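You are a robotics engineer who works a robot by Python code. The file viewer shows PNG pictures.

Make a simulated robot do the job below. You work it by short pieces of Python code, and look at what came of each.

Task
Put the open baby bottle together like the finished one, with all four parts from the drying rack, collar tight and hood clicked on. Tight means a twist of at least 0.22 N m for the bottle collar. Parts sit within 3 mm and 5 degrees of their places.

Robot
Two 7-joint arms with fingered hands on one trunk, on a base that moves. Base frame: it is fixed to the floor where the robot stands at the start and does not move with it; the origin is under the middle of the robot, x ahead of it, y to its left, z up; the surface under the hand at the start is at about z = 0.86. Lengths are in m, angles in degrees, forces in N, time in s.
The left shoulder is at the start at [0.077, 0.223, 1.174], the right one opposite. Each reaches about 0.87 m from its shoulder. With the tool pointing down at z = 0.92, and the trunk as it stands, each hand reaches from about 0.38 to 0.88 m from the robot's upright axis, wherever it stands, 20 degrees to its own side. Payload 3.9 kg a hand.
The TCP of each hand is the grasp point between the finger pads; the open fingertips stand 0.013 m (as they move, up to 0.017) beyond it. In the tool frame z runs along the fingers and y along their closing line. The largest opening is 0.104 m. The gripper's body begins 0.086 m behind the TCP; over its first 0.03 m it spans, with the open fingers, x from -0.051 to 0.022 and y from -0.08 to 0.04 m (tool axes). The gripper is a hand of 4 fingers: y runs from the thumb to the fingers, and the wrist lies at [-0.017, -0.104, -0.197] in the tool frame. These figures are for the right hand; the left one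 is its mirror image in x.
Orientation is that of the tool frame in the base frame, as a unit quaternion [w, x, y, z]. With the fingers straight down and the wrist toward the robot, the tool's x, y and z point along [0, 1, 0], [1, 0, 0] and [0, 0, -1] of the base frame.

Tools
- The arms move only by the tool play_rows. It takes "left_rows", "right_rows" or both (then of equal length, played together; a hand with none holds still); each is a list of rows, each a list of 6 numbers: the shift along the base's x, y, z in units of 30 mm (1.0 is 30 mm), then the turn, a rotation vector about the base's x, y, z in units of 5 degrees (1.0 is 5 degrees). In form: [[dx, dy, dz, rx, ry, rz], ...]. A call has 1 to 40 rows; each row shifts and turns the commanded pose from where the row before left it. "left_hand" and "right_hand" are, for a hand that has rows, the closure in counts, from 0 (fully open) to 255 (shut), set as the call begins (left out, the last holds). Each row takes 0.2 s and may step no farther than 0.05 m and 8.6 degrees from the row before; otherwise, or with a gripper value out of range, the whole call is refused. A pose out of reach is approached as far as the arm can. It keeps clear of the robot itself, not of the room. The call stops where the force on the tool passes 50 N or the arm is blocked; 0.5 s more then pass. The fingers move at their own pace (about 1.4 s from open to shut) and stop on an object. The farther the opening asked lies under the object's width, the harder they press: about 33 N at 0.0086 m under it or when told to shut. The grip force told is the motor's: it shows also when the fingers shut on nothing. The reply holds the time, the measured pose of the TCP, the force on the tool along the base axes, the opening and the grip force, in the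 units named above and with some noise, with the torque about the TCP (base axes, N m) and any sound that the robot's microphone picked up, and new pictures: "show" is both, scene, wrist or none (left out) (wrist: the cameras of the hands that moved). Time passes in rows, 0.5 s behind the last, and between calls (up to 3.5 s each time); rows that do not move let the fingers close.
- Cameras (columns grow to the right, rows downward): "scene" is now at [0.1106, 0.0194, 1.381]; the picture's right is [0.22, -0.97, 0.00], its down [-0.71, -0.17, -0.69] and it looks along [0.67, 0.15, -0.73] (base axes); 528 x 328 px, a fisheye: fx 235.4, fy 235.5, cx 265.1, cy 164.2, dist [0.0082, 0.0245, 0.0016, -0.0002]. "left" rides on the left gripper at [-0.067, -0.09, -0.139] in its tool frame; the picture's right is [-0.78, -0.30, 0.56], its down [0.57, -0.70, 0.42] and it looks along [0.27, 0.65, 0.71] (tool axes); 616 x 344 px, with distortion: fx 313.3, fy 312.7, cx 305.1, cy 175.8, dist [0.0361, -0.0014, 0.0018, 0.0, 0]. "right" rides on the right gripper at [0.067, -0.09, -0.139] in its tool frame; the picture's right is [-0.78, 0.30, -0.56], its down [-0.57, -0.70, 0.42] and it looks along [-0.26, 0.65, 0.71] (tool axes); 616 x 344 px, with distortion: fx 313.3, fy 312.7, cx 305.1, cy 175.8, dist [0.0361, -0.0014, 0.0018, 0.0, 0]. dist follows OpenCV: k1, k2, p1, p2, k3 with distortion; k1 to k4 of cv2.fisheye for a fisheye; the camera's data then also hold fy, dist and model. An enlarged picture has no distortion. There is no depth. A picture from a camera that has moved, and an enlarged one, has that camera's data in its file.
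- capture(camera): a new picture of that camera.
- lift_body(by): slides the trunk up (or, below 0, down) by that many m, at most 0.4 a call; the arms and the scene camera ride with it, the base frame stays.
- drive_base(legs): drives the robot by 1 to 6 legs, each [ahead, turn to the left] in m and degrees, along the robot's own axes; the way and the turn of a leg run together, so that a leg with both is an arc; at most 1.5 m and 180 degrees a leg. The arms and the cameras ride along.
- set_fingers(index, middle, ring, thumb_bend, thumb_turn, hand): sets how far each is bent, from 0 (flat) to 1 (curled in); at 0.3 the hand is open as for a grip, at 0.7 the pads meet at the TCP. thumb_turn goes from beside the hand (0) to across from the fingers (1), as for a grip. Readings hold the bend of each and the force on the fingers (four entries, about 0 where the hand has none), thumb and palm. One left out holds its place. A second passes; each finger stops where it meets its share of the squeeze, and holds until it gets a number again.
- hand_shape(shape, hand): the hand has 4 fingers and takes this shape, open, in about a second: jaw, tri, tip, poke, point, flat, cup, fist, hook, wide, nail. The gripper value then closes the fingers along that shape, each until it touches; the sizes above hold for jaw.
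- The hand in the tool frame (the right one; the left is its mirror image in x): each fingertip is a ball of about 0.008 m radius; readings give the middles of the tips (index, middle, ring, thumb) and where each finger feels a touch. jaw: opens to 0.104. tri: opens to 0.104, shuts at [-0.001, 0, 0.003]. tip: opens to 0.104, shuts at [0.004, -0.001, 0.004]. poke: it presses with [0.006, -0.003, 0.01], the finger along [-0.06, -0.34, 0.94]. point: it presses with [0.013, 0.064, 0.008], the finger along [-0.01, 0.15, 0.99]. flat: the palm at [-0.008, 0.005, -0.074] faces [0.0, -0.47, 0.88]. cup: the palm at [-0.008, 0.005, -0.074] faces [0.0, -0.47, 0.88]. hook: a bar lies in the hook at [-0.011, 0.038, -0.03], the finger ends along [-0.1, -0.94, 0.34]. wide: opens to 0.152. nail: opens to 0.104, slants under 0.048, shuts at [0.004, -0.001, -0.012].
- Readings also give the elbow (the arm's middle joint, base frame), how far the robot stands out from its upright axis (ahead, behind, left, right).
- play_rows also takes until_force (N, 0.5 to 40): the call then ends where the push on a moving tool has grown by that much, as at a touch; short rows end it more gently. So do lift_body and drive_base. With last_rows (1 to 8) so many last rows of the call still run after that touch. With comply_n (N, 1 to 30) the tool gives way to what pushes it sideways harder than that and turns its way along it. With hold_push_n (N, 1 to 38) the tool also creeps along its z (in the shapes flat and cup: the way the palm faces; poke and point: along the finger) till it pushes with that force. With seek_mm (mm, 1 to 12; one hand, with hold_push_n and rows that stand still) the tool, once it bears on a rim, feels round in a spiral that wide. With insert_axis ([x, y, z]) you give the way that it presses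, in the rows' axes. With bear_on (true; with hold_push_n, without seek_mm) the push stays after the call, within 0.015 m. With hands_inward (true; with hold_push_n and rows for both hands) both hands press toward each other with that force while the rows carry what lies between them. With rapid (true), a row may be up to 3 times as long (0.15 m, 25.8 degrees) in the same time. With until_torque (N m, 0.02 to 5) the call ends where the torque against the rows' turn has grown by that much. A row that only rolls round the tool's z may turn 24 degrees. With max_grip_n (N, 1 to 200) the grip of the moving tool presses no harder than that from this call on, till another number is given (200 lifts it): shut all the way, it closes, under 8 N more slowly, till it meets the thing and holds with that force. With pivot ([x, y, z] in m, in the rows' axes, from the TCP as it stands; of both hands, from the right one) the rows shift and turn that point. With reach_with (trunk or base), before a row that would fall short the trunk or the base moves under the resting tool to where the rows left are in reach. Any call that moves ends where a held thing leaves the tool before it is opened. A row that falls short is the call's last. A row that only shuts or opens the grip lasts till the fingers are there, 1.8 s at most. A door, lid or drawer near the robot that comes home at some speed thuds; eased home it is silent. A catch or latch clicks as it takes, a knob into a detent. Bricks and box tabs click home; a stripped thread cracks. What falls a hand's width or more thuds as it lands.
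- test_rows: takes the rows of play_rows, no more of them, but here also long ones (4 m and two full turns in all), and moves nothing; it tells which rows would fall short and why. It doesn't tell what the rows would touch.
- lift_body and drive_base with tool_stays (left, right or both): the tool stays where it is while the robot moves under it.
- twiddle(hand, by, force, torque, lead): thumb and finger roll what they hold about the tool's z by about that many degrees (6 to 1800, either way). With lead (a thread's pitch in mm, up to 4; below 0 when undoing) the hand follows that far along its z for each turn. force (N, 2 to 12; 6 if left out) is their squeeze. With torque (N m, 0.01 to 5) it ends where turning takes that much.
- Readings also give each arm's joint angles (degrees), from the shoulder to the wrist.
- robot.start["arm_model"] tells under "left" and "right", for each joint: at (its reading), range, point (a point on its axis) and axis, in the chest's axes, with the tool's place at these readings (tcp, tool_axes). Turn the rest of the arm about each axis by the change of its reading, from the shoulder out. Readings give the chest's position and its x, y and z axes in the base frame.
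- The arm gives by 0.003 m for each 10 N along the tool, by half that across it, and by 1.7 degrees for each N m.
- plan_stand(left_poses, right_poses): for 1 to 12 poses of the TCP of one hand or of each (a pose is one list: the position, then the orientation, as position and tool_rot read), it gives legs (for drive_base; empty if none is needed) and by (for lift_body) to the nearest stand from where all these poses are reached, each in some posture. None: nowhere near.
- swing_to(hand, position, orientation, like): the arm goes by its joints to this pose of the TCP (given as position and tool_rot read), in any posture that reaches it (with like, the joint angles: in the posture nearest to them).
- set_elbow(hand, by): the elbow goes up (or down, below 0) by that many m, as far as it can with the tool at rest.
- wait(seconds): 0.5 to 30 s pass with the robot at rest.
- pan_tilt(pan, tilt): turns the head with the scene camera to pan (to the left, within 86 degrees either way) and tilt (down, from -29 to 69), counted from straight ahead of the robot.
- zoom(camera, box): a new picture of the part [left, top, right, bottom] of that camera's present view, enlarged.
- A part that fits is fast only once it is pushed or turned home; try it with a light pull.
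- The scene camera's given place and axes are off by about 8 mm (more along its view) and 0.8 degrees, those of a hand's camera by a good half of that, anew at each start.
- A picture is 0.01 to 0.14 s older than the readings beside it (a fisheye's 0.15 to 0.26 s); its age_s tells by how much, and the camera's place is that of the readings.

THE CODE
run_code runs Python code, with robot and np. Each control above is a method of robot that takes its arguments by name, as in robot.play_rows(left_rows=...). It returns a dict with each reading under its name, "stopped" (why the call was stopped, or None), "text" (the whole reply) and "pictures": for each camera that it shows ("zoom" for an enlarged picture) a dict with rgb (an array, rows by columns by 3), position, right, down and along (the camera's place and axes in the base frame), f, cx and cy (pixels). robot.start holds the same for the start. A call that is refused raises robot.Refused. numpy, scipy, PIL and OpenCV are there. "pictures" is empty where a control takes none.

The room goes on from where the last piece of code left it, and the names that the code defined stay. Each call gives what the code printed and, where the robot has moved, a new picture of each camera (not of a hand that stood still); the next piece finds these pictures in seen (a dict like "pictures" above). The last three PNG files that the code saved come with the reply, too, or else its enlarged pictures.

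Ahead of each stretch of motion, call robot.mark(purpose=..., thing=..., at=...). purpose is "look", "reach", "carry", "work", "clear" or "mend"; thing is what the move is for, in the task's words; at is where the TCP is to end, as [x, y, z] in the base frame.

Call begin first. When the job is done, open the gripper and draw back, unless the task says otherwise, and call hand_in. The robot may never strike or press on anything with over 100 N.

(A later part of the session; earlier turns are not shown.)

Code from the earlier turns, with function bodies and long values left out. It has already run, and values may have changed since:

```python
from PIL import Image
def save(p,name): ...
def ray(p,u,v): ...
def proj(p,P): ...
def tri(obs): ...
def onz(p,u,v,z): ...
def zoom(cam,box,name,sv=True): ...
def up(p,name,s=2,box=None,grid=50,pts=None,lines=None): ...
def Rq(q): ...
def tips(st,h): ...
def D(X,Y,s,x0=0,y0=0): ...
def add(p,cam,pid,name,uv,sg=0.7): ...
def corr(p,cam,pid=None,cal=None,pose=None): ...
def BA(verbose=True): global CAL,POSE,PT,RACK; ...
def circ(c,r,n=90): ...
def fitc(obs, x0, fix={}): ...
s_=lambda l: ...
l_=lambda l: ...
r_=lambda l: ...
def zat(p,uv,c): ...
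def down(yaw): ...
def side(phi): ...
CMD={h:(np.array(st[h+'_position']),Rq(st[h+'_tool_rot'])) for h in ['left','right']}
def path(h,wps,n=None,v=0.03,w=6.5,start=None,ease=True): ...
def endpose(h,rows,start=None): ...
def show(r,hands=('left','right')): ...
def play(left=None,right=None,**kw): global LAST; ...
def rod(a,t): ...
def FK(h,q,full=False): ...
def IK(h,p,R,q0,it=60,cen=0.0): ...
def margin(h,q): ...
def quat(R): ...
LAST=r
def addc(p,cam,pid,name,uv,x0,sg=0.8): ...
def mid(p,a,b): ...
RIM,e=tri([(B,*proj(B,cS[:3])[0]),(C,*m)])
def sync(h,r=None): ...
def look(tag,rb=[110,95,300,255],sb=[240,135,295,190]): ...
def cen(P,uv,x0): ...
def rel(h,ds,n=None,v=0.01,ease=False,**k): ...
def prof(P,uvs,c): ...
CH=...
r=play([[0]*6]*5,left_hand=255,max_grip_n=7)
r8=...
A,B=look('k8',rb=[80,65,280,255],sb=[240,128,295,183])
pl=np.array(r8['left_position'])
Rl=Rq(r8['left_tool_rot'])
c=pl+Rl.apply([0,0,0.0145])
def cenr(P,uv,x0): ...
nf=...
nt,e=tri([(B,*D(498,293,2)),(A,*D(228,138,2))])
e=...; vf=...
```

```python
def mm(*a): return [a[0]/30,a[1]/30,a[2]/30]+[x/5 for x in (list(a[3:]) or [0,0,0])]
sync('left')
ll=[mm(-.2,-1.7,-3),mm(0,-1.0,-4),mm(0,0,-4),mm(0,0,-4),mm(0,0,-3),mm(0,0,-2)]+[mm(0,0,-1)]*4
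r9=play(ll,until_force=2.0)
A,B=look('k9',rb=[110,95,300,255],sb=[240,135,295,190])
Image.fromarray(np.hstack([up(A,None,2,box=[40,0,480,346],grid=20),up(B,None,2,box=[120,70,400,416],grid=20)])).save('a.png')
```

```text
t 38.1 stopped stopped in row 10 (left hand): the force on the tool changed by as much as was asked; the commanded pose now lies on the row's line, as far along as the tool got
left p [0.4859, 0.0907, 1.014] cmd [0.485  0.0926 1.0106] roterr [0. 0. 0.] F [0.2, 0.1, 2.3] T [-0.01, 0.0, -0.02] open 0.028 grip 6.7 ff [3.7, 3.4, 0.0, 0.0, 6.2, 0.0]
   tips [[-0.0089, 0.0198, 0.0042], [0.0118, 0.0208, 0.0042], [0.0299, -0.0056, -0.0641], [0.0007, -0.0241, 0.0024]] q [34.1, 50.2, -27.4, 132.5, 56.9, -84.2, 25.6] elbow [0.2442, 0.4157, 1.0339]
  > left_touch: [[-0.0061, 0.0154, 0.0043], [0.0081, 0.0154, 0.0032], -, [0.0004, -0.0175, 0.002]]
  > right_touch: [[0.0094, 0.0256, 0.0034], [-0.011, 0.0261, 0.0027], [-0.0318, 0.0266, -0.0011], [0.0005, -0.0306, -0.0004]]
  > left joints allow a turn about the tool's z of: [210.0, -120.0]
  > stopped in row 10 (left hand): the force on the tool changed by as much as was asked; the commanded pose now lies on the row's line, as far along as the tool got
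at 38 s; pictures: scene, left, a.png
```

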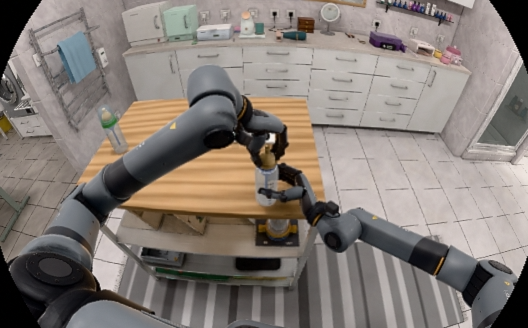

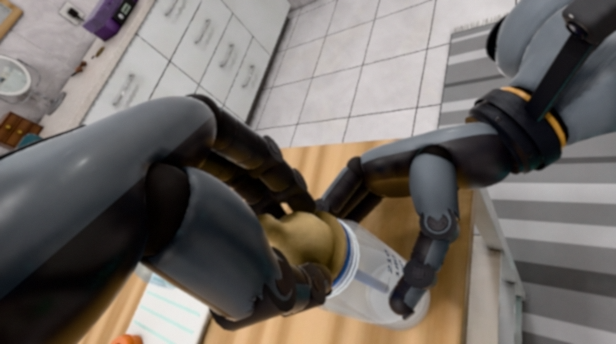

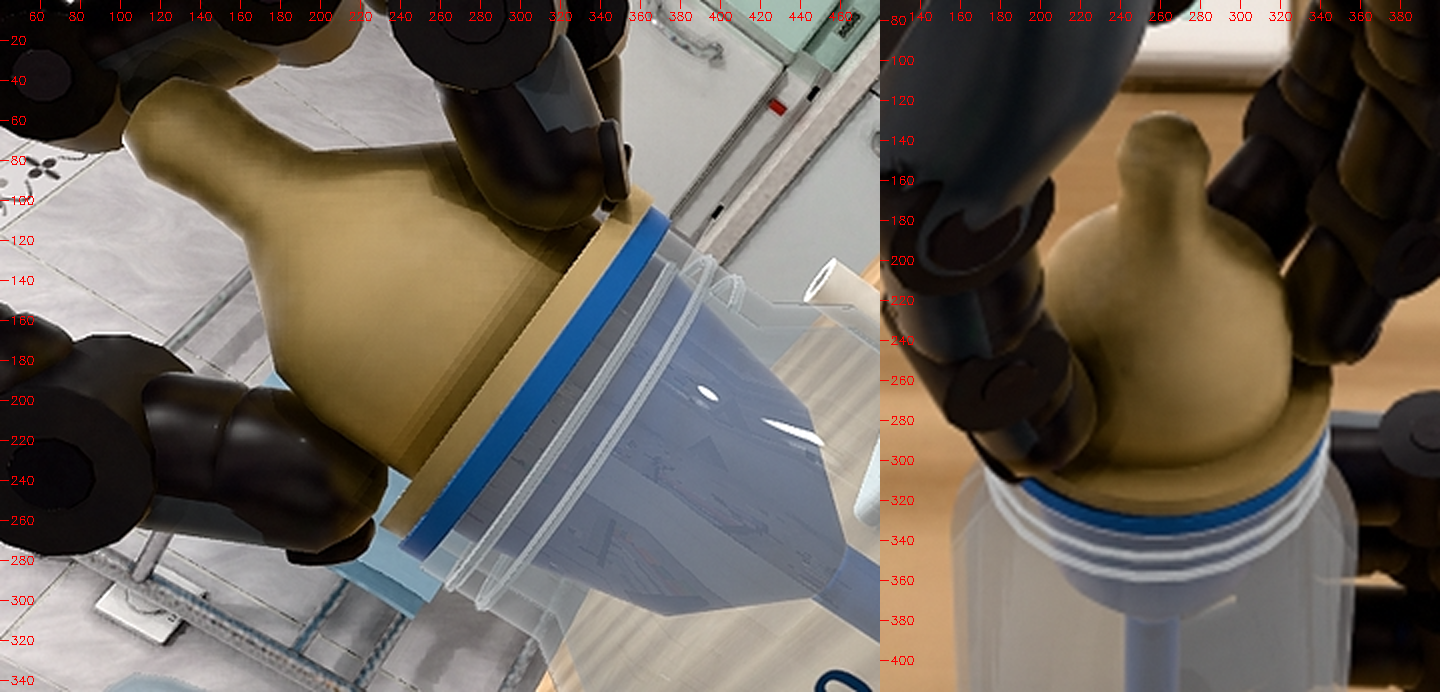

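```python
sync('left');p=CMD['left'][0]
for sg,n in [(1,22),(-1,28)]:
    print(sg,robot.test_rows(left_rows=[mm(0,0,-15)]+[[0,0,0,0,0,sg*1.5]]*n)['text'])
robot.mark(purpose='clear',thing='nipple',at=[0.486,0.092,1.07])
r=play([[0]*6]*2,left_hand=130)
robot.mark(purpose='reach',thing='collar',at=[0.7797,0.3133,0.887])
ll=path('left',[(p+[0,0,0.045],None),(p+[0.025,0.02,0.068],down(-32)),([0.73,0.275,1.02],down(25)),([0.779,0.3125,0.96],down(38)),([0.779,0.3125,0.90],None)],v=0.026)
t=robot.test_rows(left_rows=ll)['text'];print(len(ll),t)
if 'every row' in t and r['left_opening']>0.042: r10=play(ll,left_hand=62)
```

```text
1 every row is in reach
left fingertips at the last pose, as now bent (base frame): [[0.48, 0.114, 0.994], [0.463, 0.103, 0.994], [0.462, 0.071, 1.062], [0.498, 0.073, 0.995]]
-1 every row is in reach
left fingertips at the last pose, as now bent (base frame): [[0.486, 0.114, 0.994], [0.467, 0.108, 0.994], [0.458, 0.077, 1.062], [0.492, 0.07, 0.995]]
t 40.0 stopped None
left p [0.4845, 0.0925, 1.0123] cmd [0.4859 0.0907 1.014 ] roterr [0. 0. 0.] F [0.3, 0.0, -0.2] T [0.0, -0.01, -0.01] open 0.0509 grip 0.1 ff [0.0, 0.0, 0.1, 0.1, 0.1, 0.0]
   tips [[-0.0098, 0.0336, 0.0039], [0.0116, 0.0331, 0.0038], [0.0303, -0.0071, -0.0548], [0.0003, -0.0343, 0.0034]] q [34.1, 50.2, -27.5, 132.5, 56.9, -84.1, 25.6] elbow [0.2427, 0.4189, 1.038]
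  > left_mean force: [-0.16, -0.09, 0.61]
  > right_mean force: [-0.02, -0.26, -0.75]
  > right_touch: [[0.0099, 0.0264, 0.0031], [-0.0102, 0.0265, 0.0024], [-0.0323, 0.0264, -0.001], [-0.0003, -0.031, 0.0]]
  > left joints allow a turn about the tool's z of: [210.0, -120.0]
25 every row is in reach
left fingertips at the last pose, as now bent (base frame): [[0.809, 0.327, 0.895], [0.796, 0.343, 0.895], [0.753, 0.334, 0.953], [0.75, 0.293, 0.896]]
t 46.3 stopped None
left p [0.7782, 0.3142, 0.8987] cmd [0.779  0.3125 0.9   ] roterr [ 0.1 -0.2  0. ] F [-0.3, -0.5, 0.0] T [0.0, 0.01, 0.0] open 0.0783 grip 0.1 ff [0.0, 0.0, 0.0, 0.0, 0.0, 0.0]
   tips [[-0.0112, 0.0468, 0.004], [0.0098, 0.0464, 0.0038], [0.0303, -0.0071, -0.0548], [-0.0004, -0.0476, 0.0037]] q [63.1, 29.6, -47.2, 41.2, 30.0, -67.3, 63.4] elbow [0.354, 0.2942, 1.086]
  > right_touch: [[0.0097, 0.0261, 0.0025], [-0.0113, 0.0255, 0.0029], [-0.032, 0.0258, -0.0016], [-0.0005, -0.0309, 0.0001]]
  > left joints allow a turn about the tool's z of: [70.0, -30.0]
at 46 s; pictures: scene, left
```

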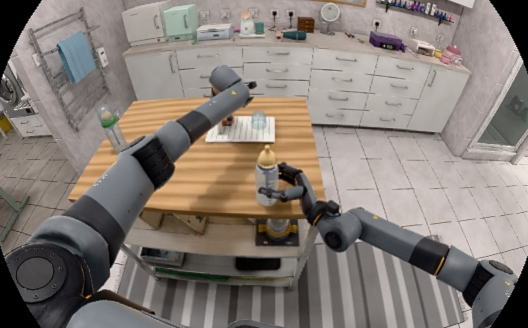

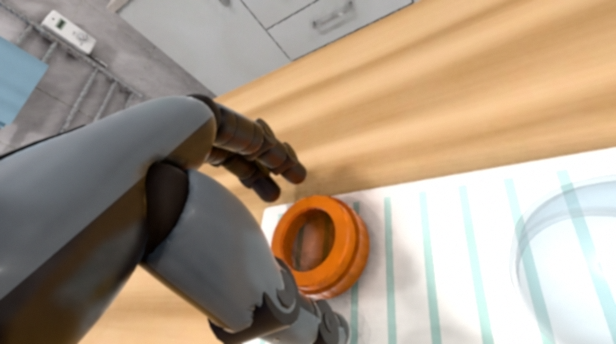

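```python
A,B=look('k10',rb=[110,85,330,275],sb=[232,140,302,210])
C=corr(zoom('left',[240,160,400,330],'l10',False),'left')
up(C,'a',2,grid=20,pts=proj(C,tips(r10,'left')),lines=[proj(C,circ(CH[:3],CH[3])),proj(C,circ([CH[0],CH[1],.8865],.030)),proj(C,circ([CH[0],CH[1],.872],.030))])
c0=np.array([.4845,.0948,0])
up(A,'b',2,grid=20,lines=[proj(A,circ(c0+[0,0,z],r)) for z,r in [(1.001,.0238),(.969,.029),(.93,.029)]]+[proj(A,[c0+[0,0,1.06],c0+[0,0,.9]])])
up(B,'c',2,grid=20,lines=[proj(B,circ(c0+[0,0,z],r)) for z,r in [(1.001,.0238),(.969,.029),(.862,.029)]])
```

```text
at 46 s; pictures: a.png, b.png, c.png
```

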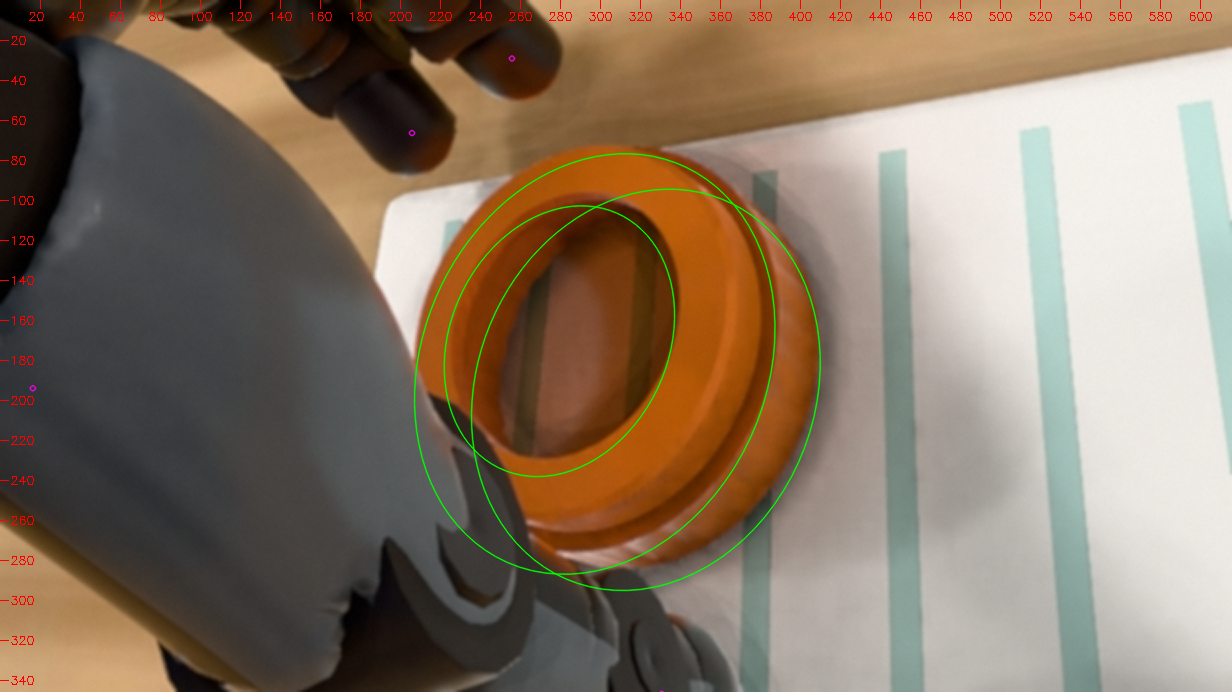

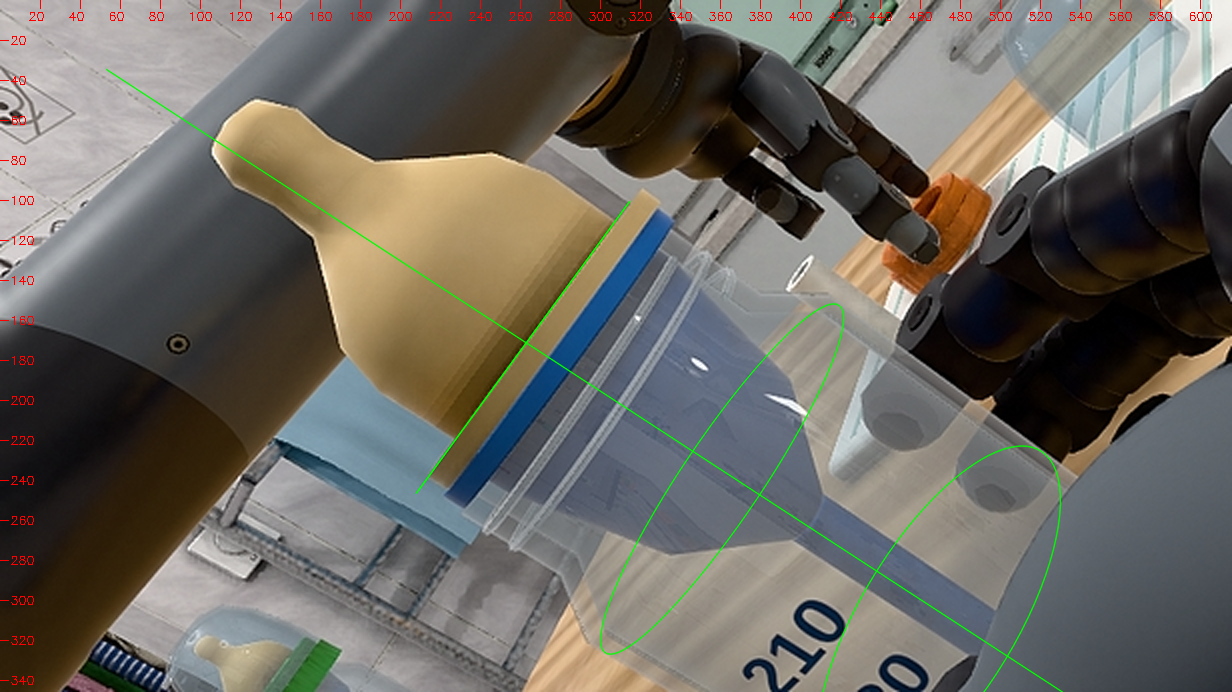

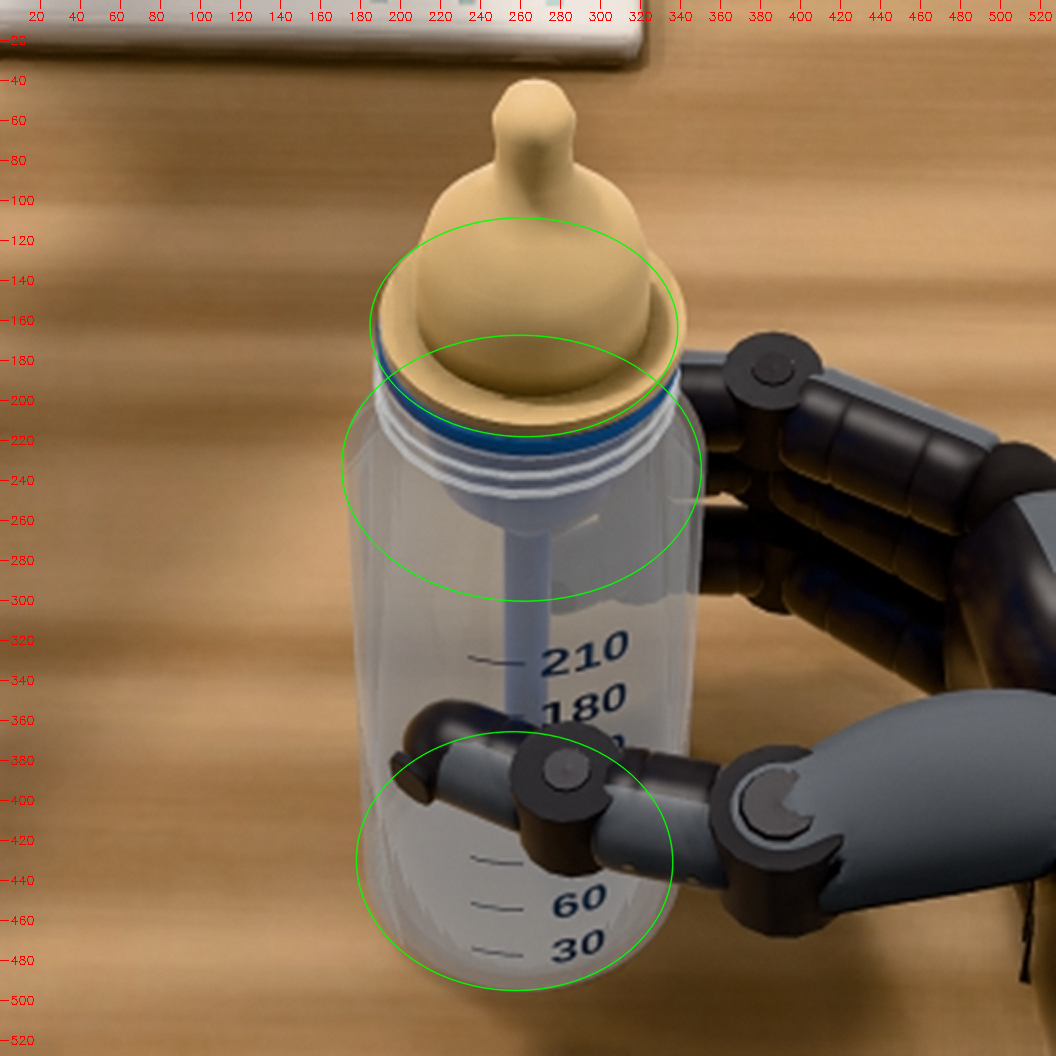

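```python
cc,e=fitc([(C,l_([(454,365),(679,300),(595,194),(535,459),(500,248),(645,398),(660,228)]))],CH,{2:CH[2]});print(cc,e)
nt,e=tri([(B,*D(534,121,2)),(A,*D(262,146,2))]);print('ball',nt,e)
AX,e=tri([(B,*cenr(B,l_([(378,312),(686,316),(532,415),(420,385),(645,385)]),[.485,.094,1.001,.0238])),(A,*mid(A,D(426,476,2),D(643,189,2)))]);print('flange',AX,e)
sync('left');p=CMD['left'][0]
tgt=np.array([cc[0],cc[1],0.887])-Rq(LAST['left_tool_rot']).apply([-0.0005,0,0]);print(tgt-p)
assert np.linalg.norm((tgt-p)[:2])<0.006
r=play(path('left',[(tgt,None)],n=4),left_hand=75)
r=play([[0]*6]*4,left_hand=255,max_grip_n=12)
r11=r
if 0.048<r['left_opening']<0.064 and r['left_grasp_force']>4:
    robot.mark(purpose='carry',thing='collar',at=[0.486,0.094,1.005])
    sync('left');p=CMD['left'][0]
    ll=path('left',[(p+[0,0,0.06],None),([0.72,0.27,1.03],down(40)),([0.52,0.12,1.088],down(55)),([AX[0],AX[1],1.074],down(60))],v=0.026)
    t=robot.test_rows(left_rows=ll)['text'];print(len(ll),t)
    if 'every row' in t: r12=play(ll)
```

```text
[0.7817 0.3124 0.8934 0.0185] 1.45
ball [0.4869 0.0941 1.0413] [0.2, 0.2]
flange [0.4877 0.0945 1.0011] [0.5, 0.5]
[ 0.0032 -0.0014 -0.0117]
t 47.6 stopped None
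left p [0.7798, 0.3128, 0.8885] cmd [0.7814 0.3128 0.887 ] roterr [ 0.  -0.3 -0.1] F [0.8, -0.6, 0.2] T [0.01, 0.02, 0.01] open 0.0733 grip 0.1 ff [0.0, 0.0, 0.0, 0.0, 0.0, 0.0]
   tips [[-0.0117, 0.0445, 0.0041], [0.0105, 0.0447, 0.0044], [0.03, -0.0064, -0.0524], [0.0, -0.0449, 0.0031]] q [63.5, 27.9, -48.0, 37.7, 30.1, -64.9, 63.2] elbow [0.3546, 0.2825, 1.084]
  > right_touch: [[0.0103, 0.0257, 0.0029], [-0.0107, 0.0253, 0.0024], [-0.0325, 0.026, -0.0006], [0.0005, -0.0305, -0.0003]]
  > left joints allow a turn about the tool's z of: [70.0, -20.0]
t 49.5 stopped None
left p [0.7798, 0.3132, 0.8884] cmd [0.7814 0.3128 0.887 ] roterr [ 0.  -0.3 -0.1] F [0.3, 0.1, 0.2] T [-0.02, 0.01, -0.01] open 0.0509 grip 11.6 ff [5.5, 6.4, 0.0, 0.0, 11.6, 0.1]
   tips [[-0.0095, 0.0334, 0.004], [0.0111, 0.0337, 0.0043], [0.0299, -0.0062, -0.061], [-0.0001, -0.0355, 0.0032]] q [63.5, 28.0, -48.0, 37.8, 30.0, -64.9, 63.3] elbow [0.3546, 0.2825, 1.084]
  > left_mean force: [0.33, 0.09, -0.2]
  > left_touch: [[-0.0084, 0.0273, 0.0031], [0.0083, 0.0286, 0.0048], -, [0.0016, -0.0291, 0.0028]]
  > right_mean force: [-0.14, 0.14, -0.51]
  > right_touch: [[0.01, 0.0263, 0.0031], [-0.0107, 0.0267, 0.0034], [-0.0315, 0.0262, -0.0007], [-0.0003, -0.0315, -0.0004]]
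  > left joints allow a turn about the tool's z of: [70.0, -20.0]
23 every row is in reach
left fingertips at the last pose, as now bent (base frame): [[0.513, 0.117, 1.069], [0.496, 0.129, 1.069], [0.459, 0.103, 1.134], [0.471, 0.064, 1.071]]
t 55.3 stopped None
left p [0.4875, 0.0938, 1.0732] cmd [0.4877 0.0945 1.074 ] roterr [-0.1  0.1 -0.3] F [0.4, 0.2, -0.6] T [0.0, -0.01, 0.01] open 0.0508 grip 12.0 ff [5.6, 6.1, 0.1, 0.0, 11.4, 0.0]
   tips [[-0.0095, 0.0334, 0.004], [0.011, 0.0326, 0.0038], [0.0299, -0.0042, -0.0646], [-0.0001, -0.0355, 0.0032]] q [99.8, 54.6, -81.4, 122.0, 85.4, -111.3, 143.4] elbow [0.3323, 0.3456, 1.2862]
  > left_touch: [[-0.0082, 0.0276, 0.0037], [0.0092, 0.0286, 0.0036], -, [0.0015, -0.0294, 0.0035]]
  > right_touch: [[0.0102, 0.0257, 0.0036], [-0.0111, 0.0259, 0.0042], [-0.032, 0.0259, -0.0009], [0.0001, -0.0315, 0.0001]]
  > left joints allow a turn about the tool's z of: [300.0, -70.0]
at 55 s; pictures: scene, left
```

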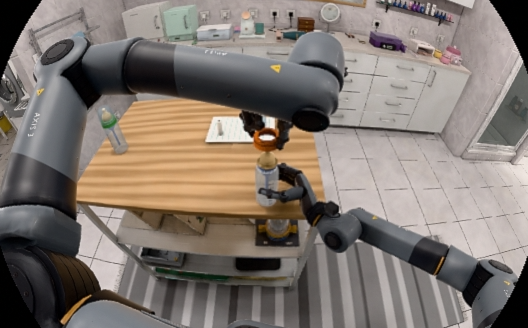

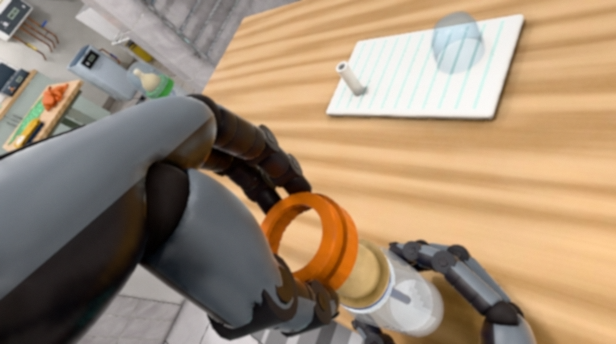

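```python
A,B=look('k12',rb=[0,0,260,200],sb=[240,122,295,177])
pl=np.array(r12['left_position']);Rl=Rq(r12['left_tool_rot']);c=pl+Rl.apply([0,0,0.0165])
for P,n in((A,'a'),(B,'b')): up(P,n,2,grid=20,lines=[(proj(P,circ(c,.030)),(255,255,0)),(proj(P,circ(c+[0,0,.0214],.019)),(255,255,0)),proj(P,circ(AX,.0238))])
print(c)
```

```text
[0.4875 0.0938 1.0567]
at 55 s; pictures: a.png, b.png
```

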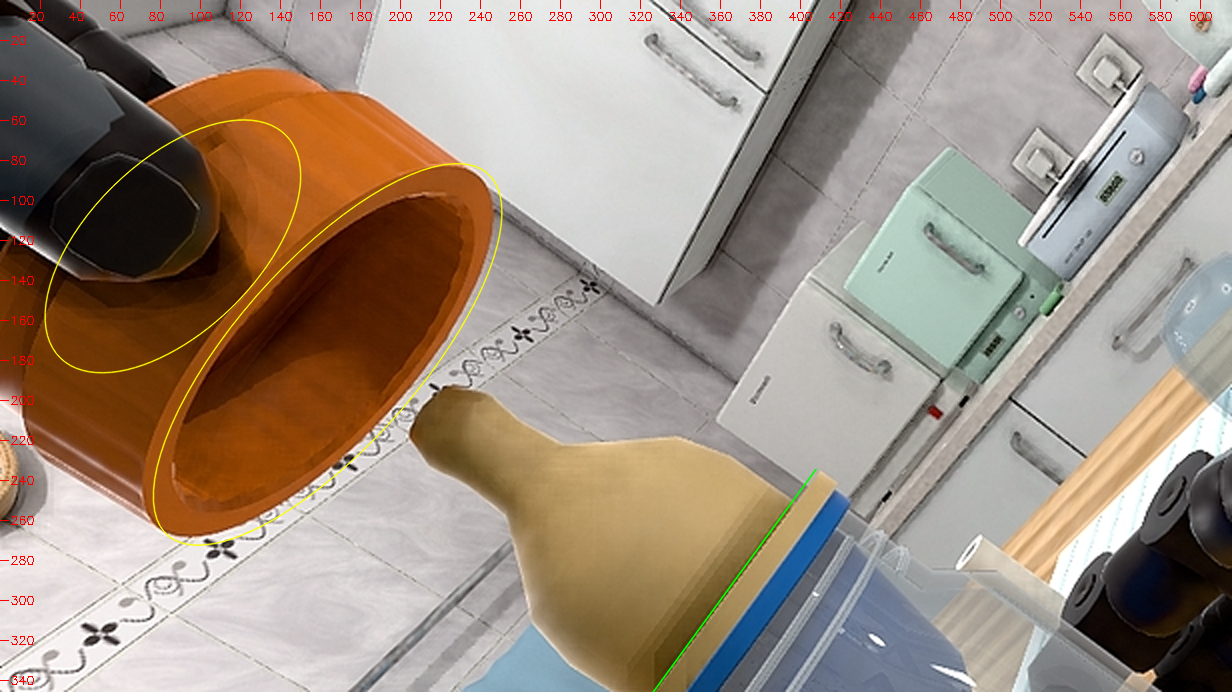

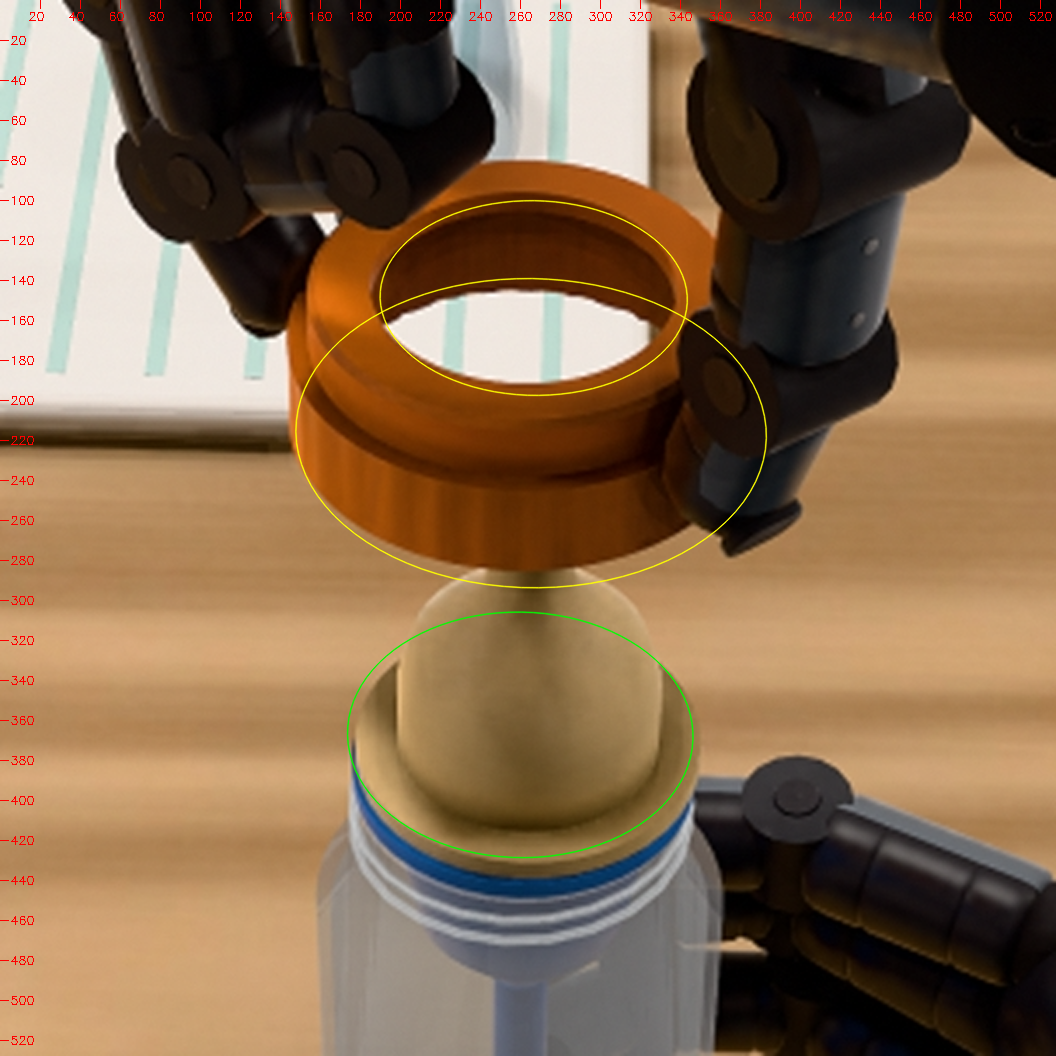

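```python
cb,e=fitc([(A,l_([(465,165),(494,225),(195,537),(143,480),(300,230),(360,455),(190,365),(450,330)])),(B,l_([(525,571),(290,420),(400,545),(640,553),(320,490)]))],[.487,.095,1.058,.030]);print('base',cb,e)
ch,e=tri([(B,*cenr(B,l_([(372,285),(530,192),(530,383),(420,220),(640,220),(420,352),(630,357)]),[.487,.095,1.079,.019])),(A,*proj(A,cb[:3]+[0,0,.0214])[0])]);print('hole',ch,e)
nf=onz(B,*cenr(B,l_([(354,735),(700,735),(527,862),(400,820),(655,820)]),[.487,.094,1.001,.0238]),1.001);print('flange',nf)
d=nf[:2]-cb[:2];print(d)
sync('left');p=CMD['left'][0]
dz=1.007-cb[2]
r13=play(path('left',[(p+[d[0]*.5,d[1]*.7,dz],None)],n=7))
A,B=look('k13',rb=[110,95,300,255],sb=[240,135,295,190])
pl=np.array(r13['left_position']);c=cb[:3]+pl-p;print(c)
for P,n in((A,'a'),(B,'b')): up(P,n,2,grid=20,lines=[(proj(P,circ(c,.030)),(255,255,0)),(proj(P,circ(c+[0,0,.0214],.019)),(255,255,0)),proj(P,circ(AX,.0238))])
```

```text
base [0.4882 0.0949 1.0583 0.03  ] 1.82
hole [0.488  0.0945 1.0794] [0.1, 0.1]
flange [0.4874 0.0934 1.001 ]
[-0.0009 -0.0014]
t 57.2 stopped None
left p [0.489, 0.0917, 1.0219] cmd [0.4871 0.0928 1.0219] roterr [ 0. -0.  0.] F [0.3, 0.5, 0.0] T [-0.01, 0.01, 0.0] open 0.0508 grip 11.7 ff [5.6, 6.1, 0.0, 0.1, 11.5, 0.0]
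   tips [[-0.0095, 0.0334, 0.004], [0.011, 0.0326, 0.0038], [0.0299, -0.0042, -0.0646], [-0.0001, -0.0355, 0.0032]] q [106.4, 52.7, -95.8, 123.0, 85.3, -99.9, 147.5] elbow [0.3343, 0.3338, 1.3065]
  > left_touch: [[-0.0079, 0.0276, 0.0039], [0.0085, 0.0279, 0.0039], -, [0.0009, -0.0288, 0.0036]]
  > right_touch: [[0.0106, 0.0252, 0.0024], [-0.0112, 0.0263, 0.0031], [-0.0313, 0.026, -0.0003], [0.0002, -0.0304, 0.0005]]
  > left joints allow a turn about the tool's z of: [310.0, -30.0]
[0.4897 0.0928 1.007 ]
at 57 s; pictures: scene, left, a.png, b.png
```

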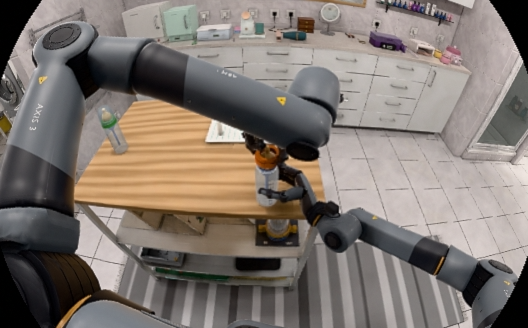

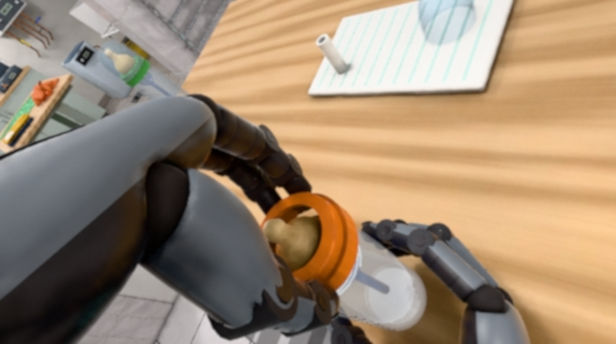

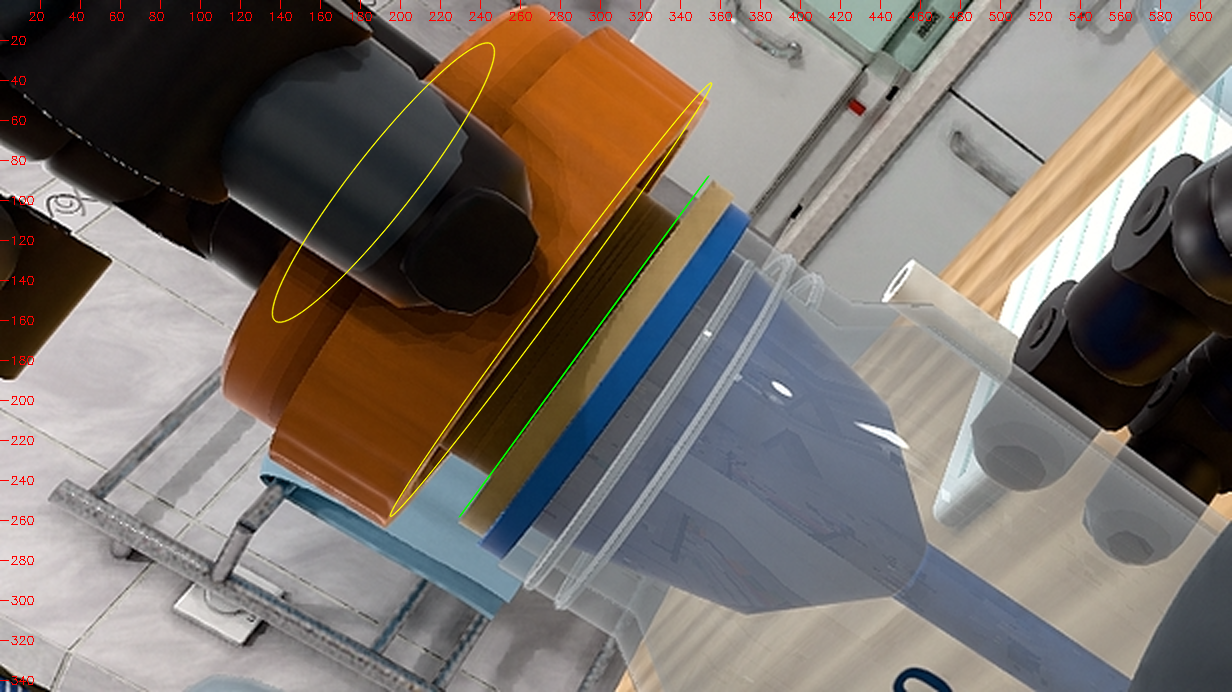

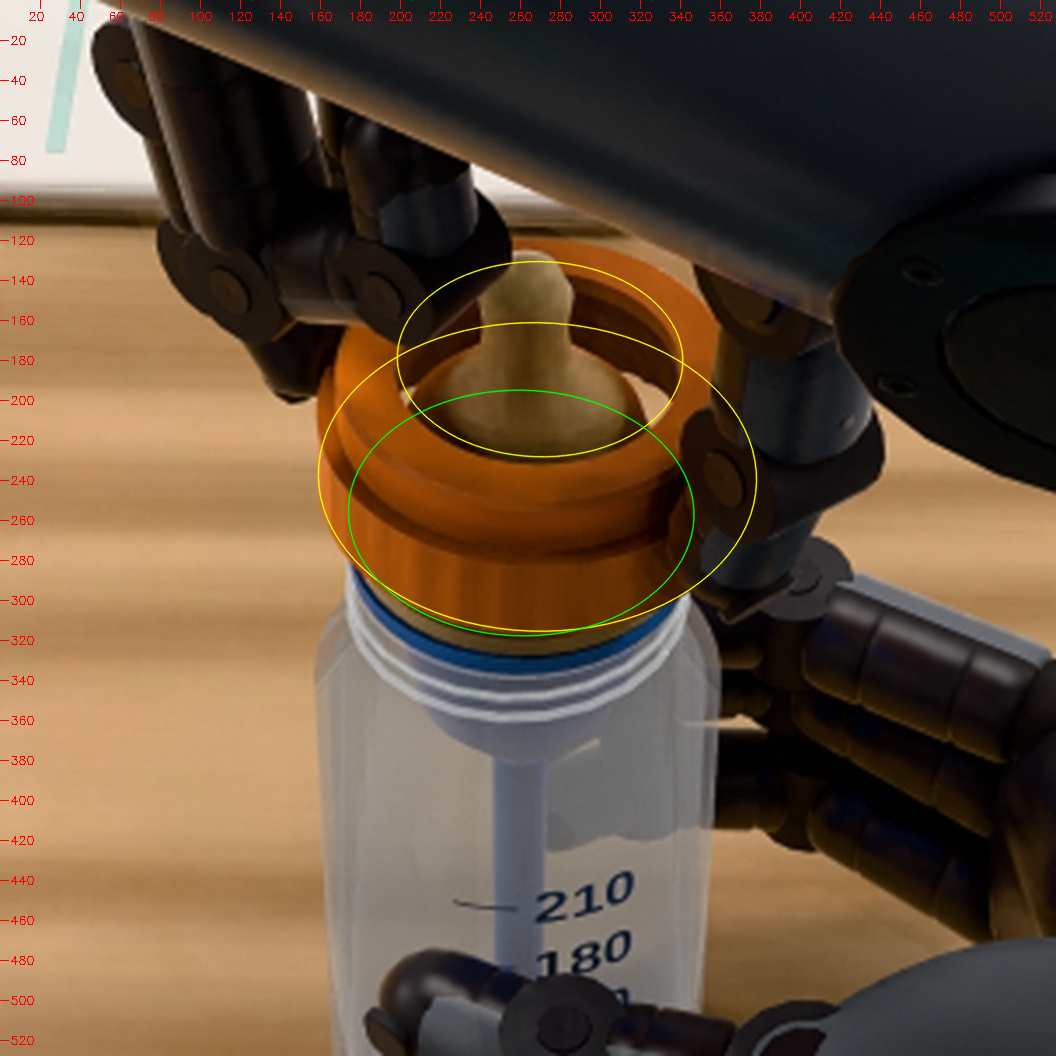

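```python
sync('left')
ll=[mm(-.8,1.2,-2),mm(0,0,-3),mm(0,0,-3),mm(0,0,-2)]+[mm(0,0,-1.5)]*10
r14=play(ll,until_force=3.0)
A,B=look('k14',rb=[110,95,300,255],sb=[240,135,295,190])
Image.fromarray(np.hstack([up(A,None,2,box=[40,0,480,346],grid=20),up(B,None,2,box=[120,70,400,416],grid=20)])).save('a.png')
```

```text
t 58.7 stopped stopped in row 5 (left hand): the force on the tool changed by as much as was asked; the commanded pose now lies on the row's line, as far along as the tool got
left p [0.4861, 0.0949, 1.0137] cmd [0.4882 0.0929 0.9969] roterr [ 0. -0.  0.] F [0.3, 1.5, 0.7] T [-0.01, 0.05, 0.04] open 0.0504 grip 12.3 ff [5.8, 5.7, 0.0, 0.1, 11.3, 0.0]
   tips [[-0.0095, 0.0334, 0.004], [0.011, 0.0333, 0.004], [0.0304, -0.0043, -0.0647], [-0.0001, -0.0355, 0.0032]] q [105.6, 52.7, -96.3, 123.5, 84.3, -99.5, 148.0] elbow [0.3327, 0.3354, 1.3029]
  > left_touch: [[-0.0086, 0.0273, 0.0042], [0.0087, 0.0291, 0.0037], -, [0.001, -0.0299, 0.0032]]
  > right_touch: [[0.01, 0.0267, 0.0031], [-0.0107, 0.0263, 0.0018], [-0.0317, 0.0261, -0.0008], [0.0001, -0.0315, -0.0002]]
  > left joints allow a turn about the tool's z of: [310.0, -30.0]
  > stopped in row 5 (left hand): the force on the tool changed by as much as was asked; the commanded pose now lies on the row's line, as far along as the tool got
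at 59 s; pictures: scene, left, a.png
```

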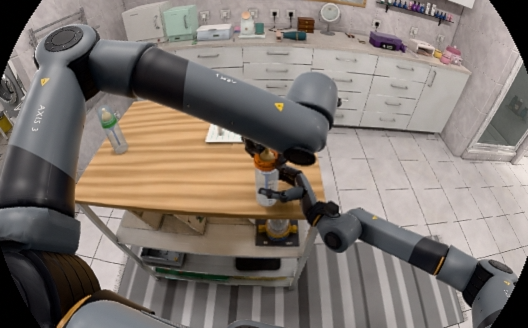

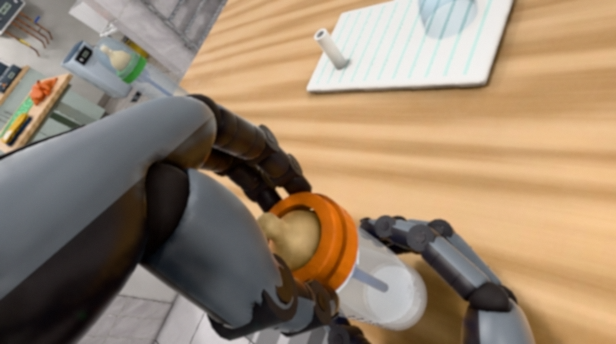

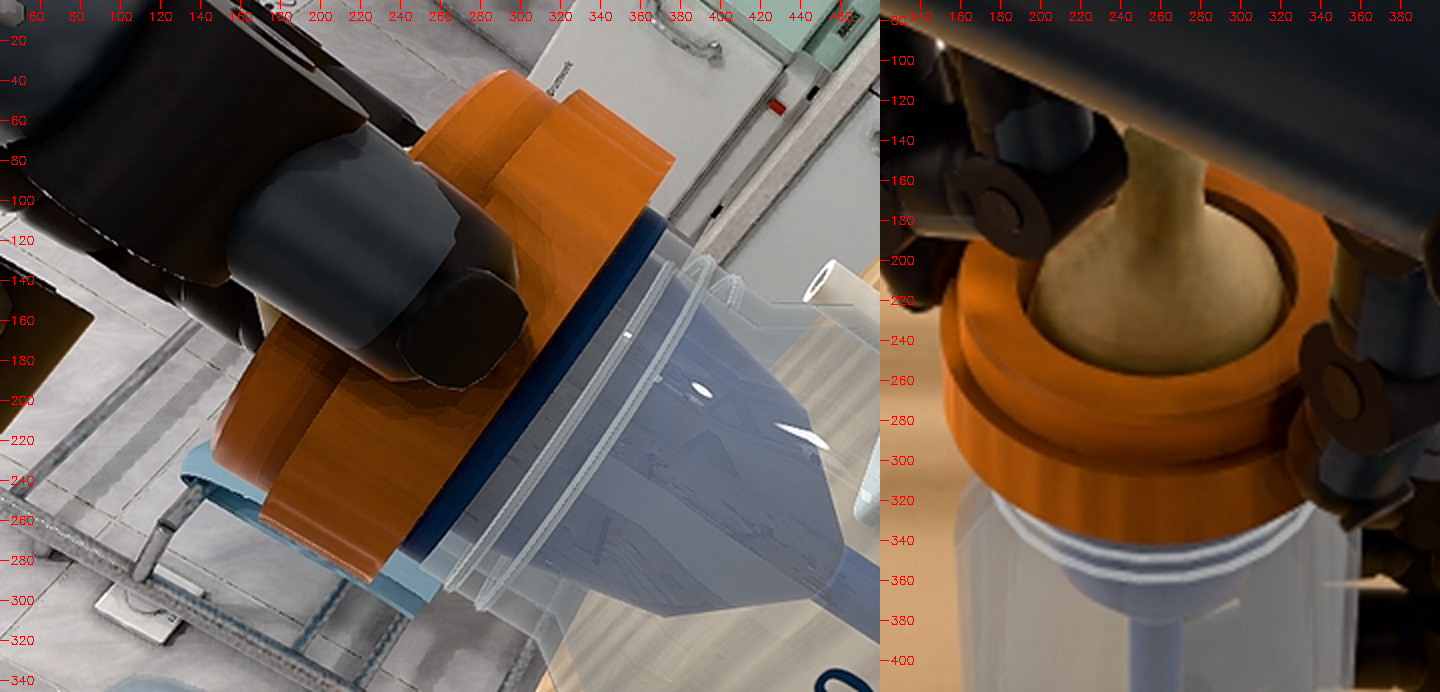

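```python
C=corr(zoom('left',[240,180,380,320],'l14',False),'left')
up(C,'a',2,grid=20)
A2=corr(zoom('right',[150,120,270,250],'r14',False),'right','r2');up(A2,'b',2,grid=20)
dr=lambda q:D(*q,2,40,0); ds=lambda q:D(q[0]-880,q[1],2,120,70)
cb,e=fitc([(A,[dr(q) for q in [(370,584),(676,159)]]),(B,[ds(q) for q in [(1160,544),(944,375),(1030,503),(1260,520)]])],[.487,.094,.9985,.030],{3:.030}) if 0 else (None,None)
cb,e=tri([(B,*cenr(B,[ds(q) for q in [(1160,544),(945,385),(1030,503),(1260,520)]],[.487,.094,.9985,.030])),(A,*mid(A,dr((370,584)),dr((676,159))))]);print('collar base',cb,e)
th,e=tri([(B,*cenr(B,[ds(q) for q in [(1160,579),(1060,560),(1260,555),(1010,520)]],[.487,.094,.986,.024])),(A,*mid(A,dr((480,608)),dr((735,281))))]);print('thread',th,e)
```

```text
collar base [0.4874 0.0947 0.9983] [0.8, 0.8]
thread [0.4853 0.095  0.9856] [0.9, 0.9]
at 59 s; pictures: a.png, b.png
```

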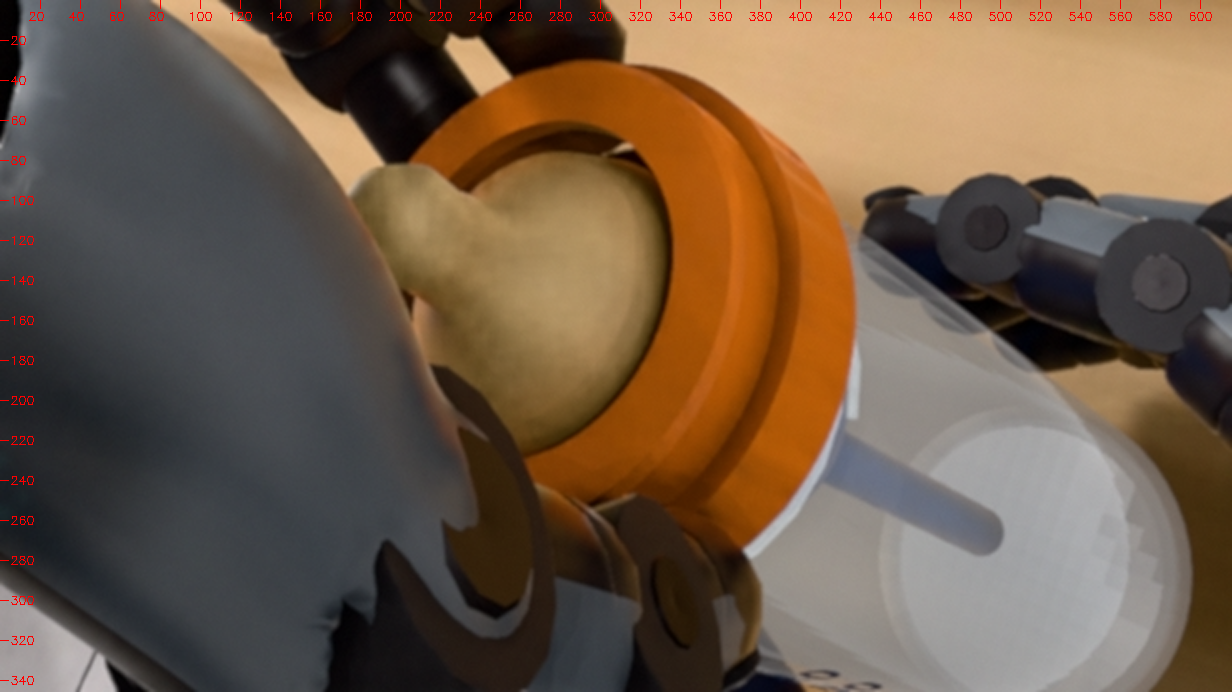

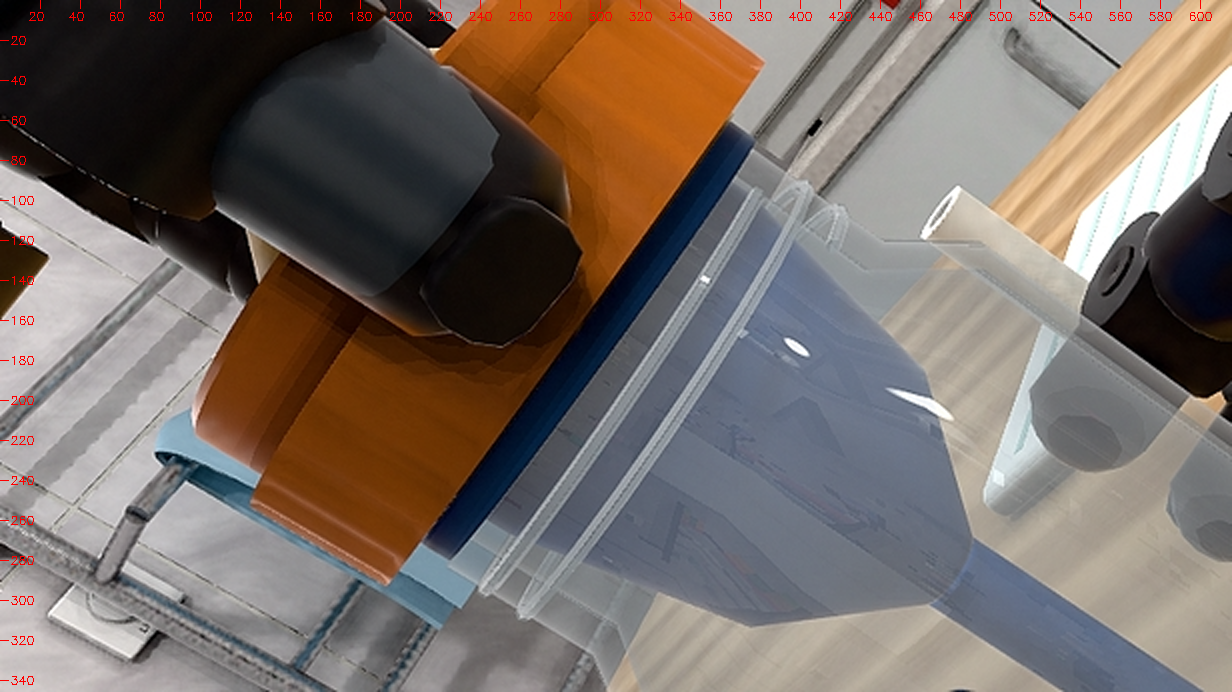

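```python
robot.mark(purpose='work',thing='collar: seat on the thread',at=[0.486,0.095,1.004])
sync('left')
r15=play([mm(-.4,0,0)]+[mm(0,0,0)]*7,hold_push_n=4)
A,B=look('k15',rb=[110,95,300,255],sb=[240,135,295,190])
Image.fromarray(np.hstack([up(A,None,2,box=[40,0,480,346],grid=20),up(B,None,2,box=[120,70,400,416],grid=20)])).save('a.png')
```

```text
t 60.8 stopped None
left p [0.4871, 0.0932, 1.0074] cmd [0.4857 0.0949 1.0137] roterr [-0.2  0.1  0.3] F [-1.8, -1.8, 2.9] T [-0.05, 0.09, -0.07] open 0.0501 grip 11.6 ff [5.5, 5.9, 0.1, 0.0, 12.2, 0.0]
   tips [[-0.0095, 0.0334, 0.004], [0.0111, 0.033, 0.004], [0.0304, -0.0043, -0.0647], [0.0009, -0.0354, 0.0032]] q [105.0, 52.3, -96.6, 123.3, 84.0, -99.3, 148.8] elbow [0.3365, 0.329, 1.3015]
  > left_mean force: [-0.78, -0.68, 2.11]
  > left_touch: [[-0.0082, 0.0279, 0.0043], [0.0101, 0.0285, 0.0043], -, [0.0013, -0.029, 0.0031]]
  > right_mean force: [0.51, 0.5, -0.79]
  > right_touch: [[0.0104, 0.0263, 0.0028], [-0.0112, 0.026, 0.0027], [-0.0315, 0.0263, -0.0018], [0.0001, -0.0309, -0.0009]]
  > left joints allow a turn about the tool's z of: [310.0, -70.0]
at 61 s; pictures: scene, left, a.png
```

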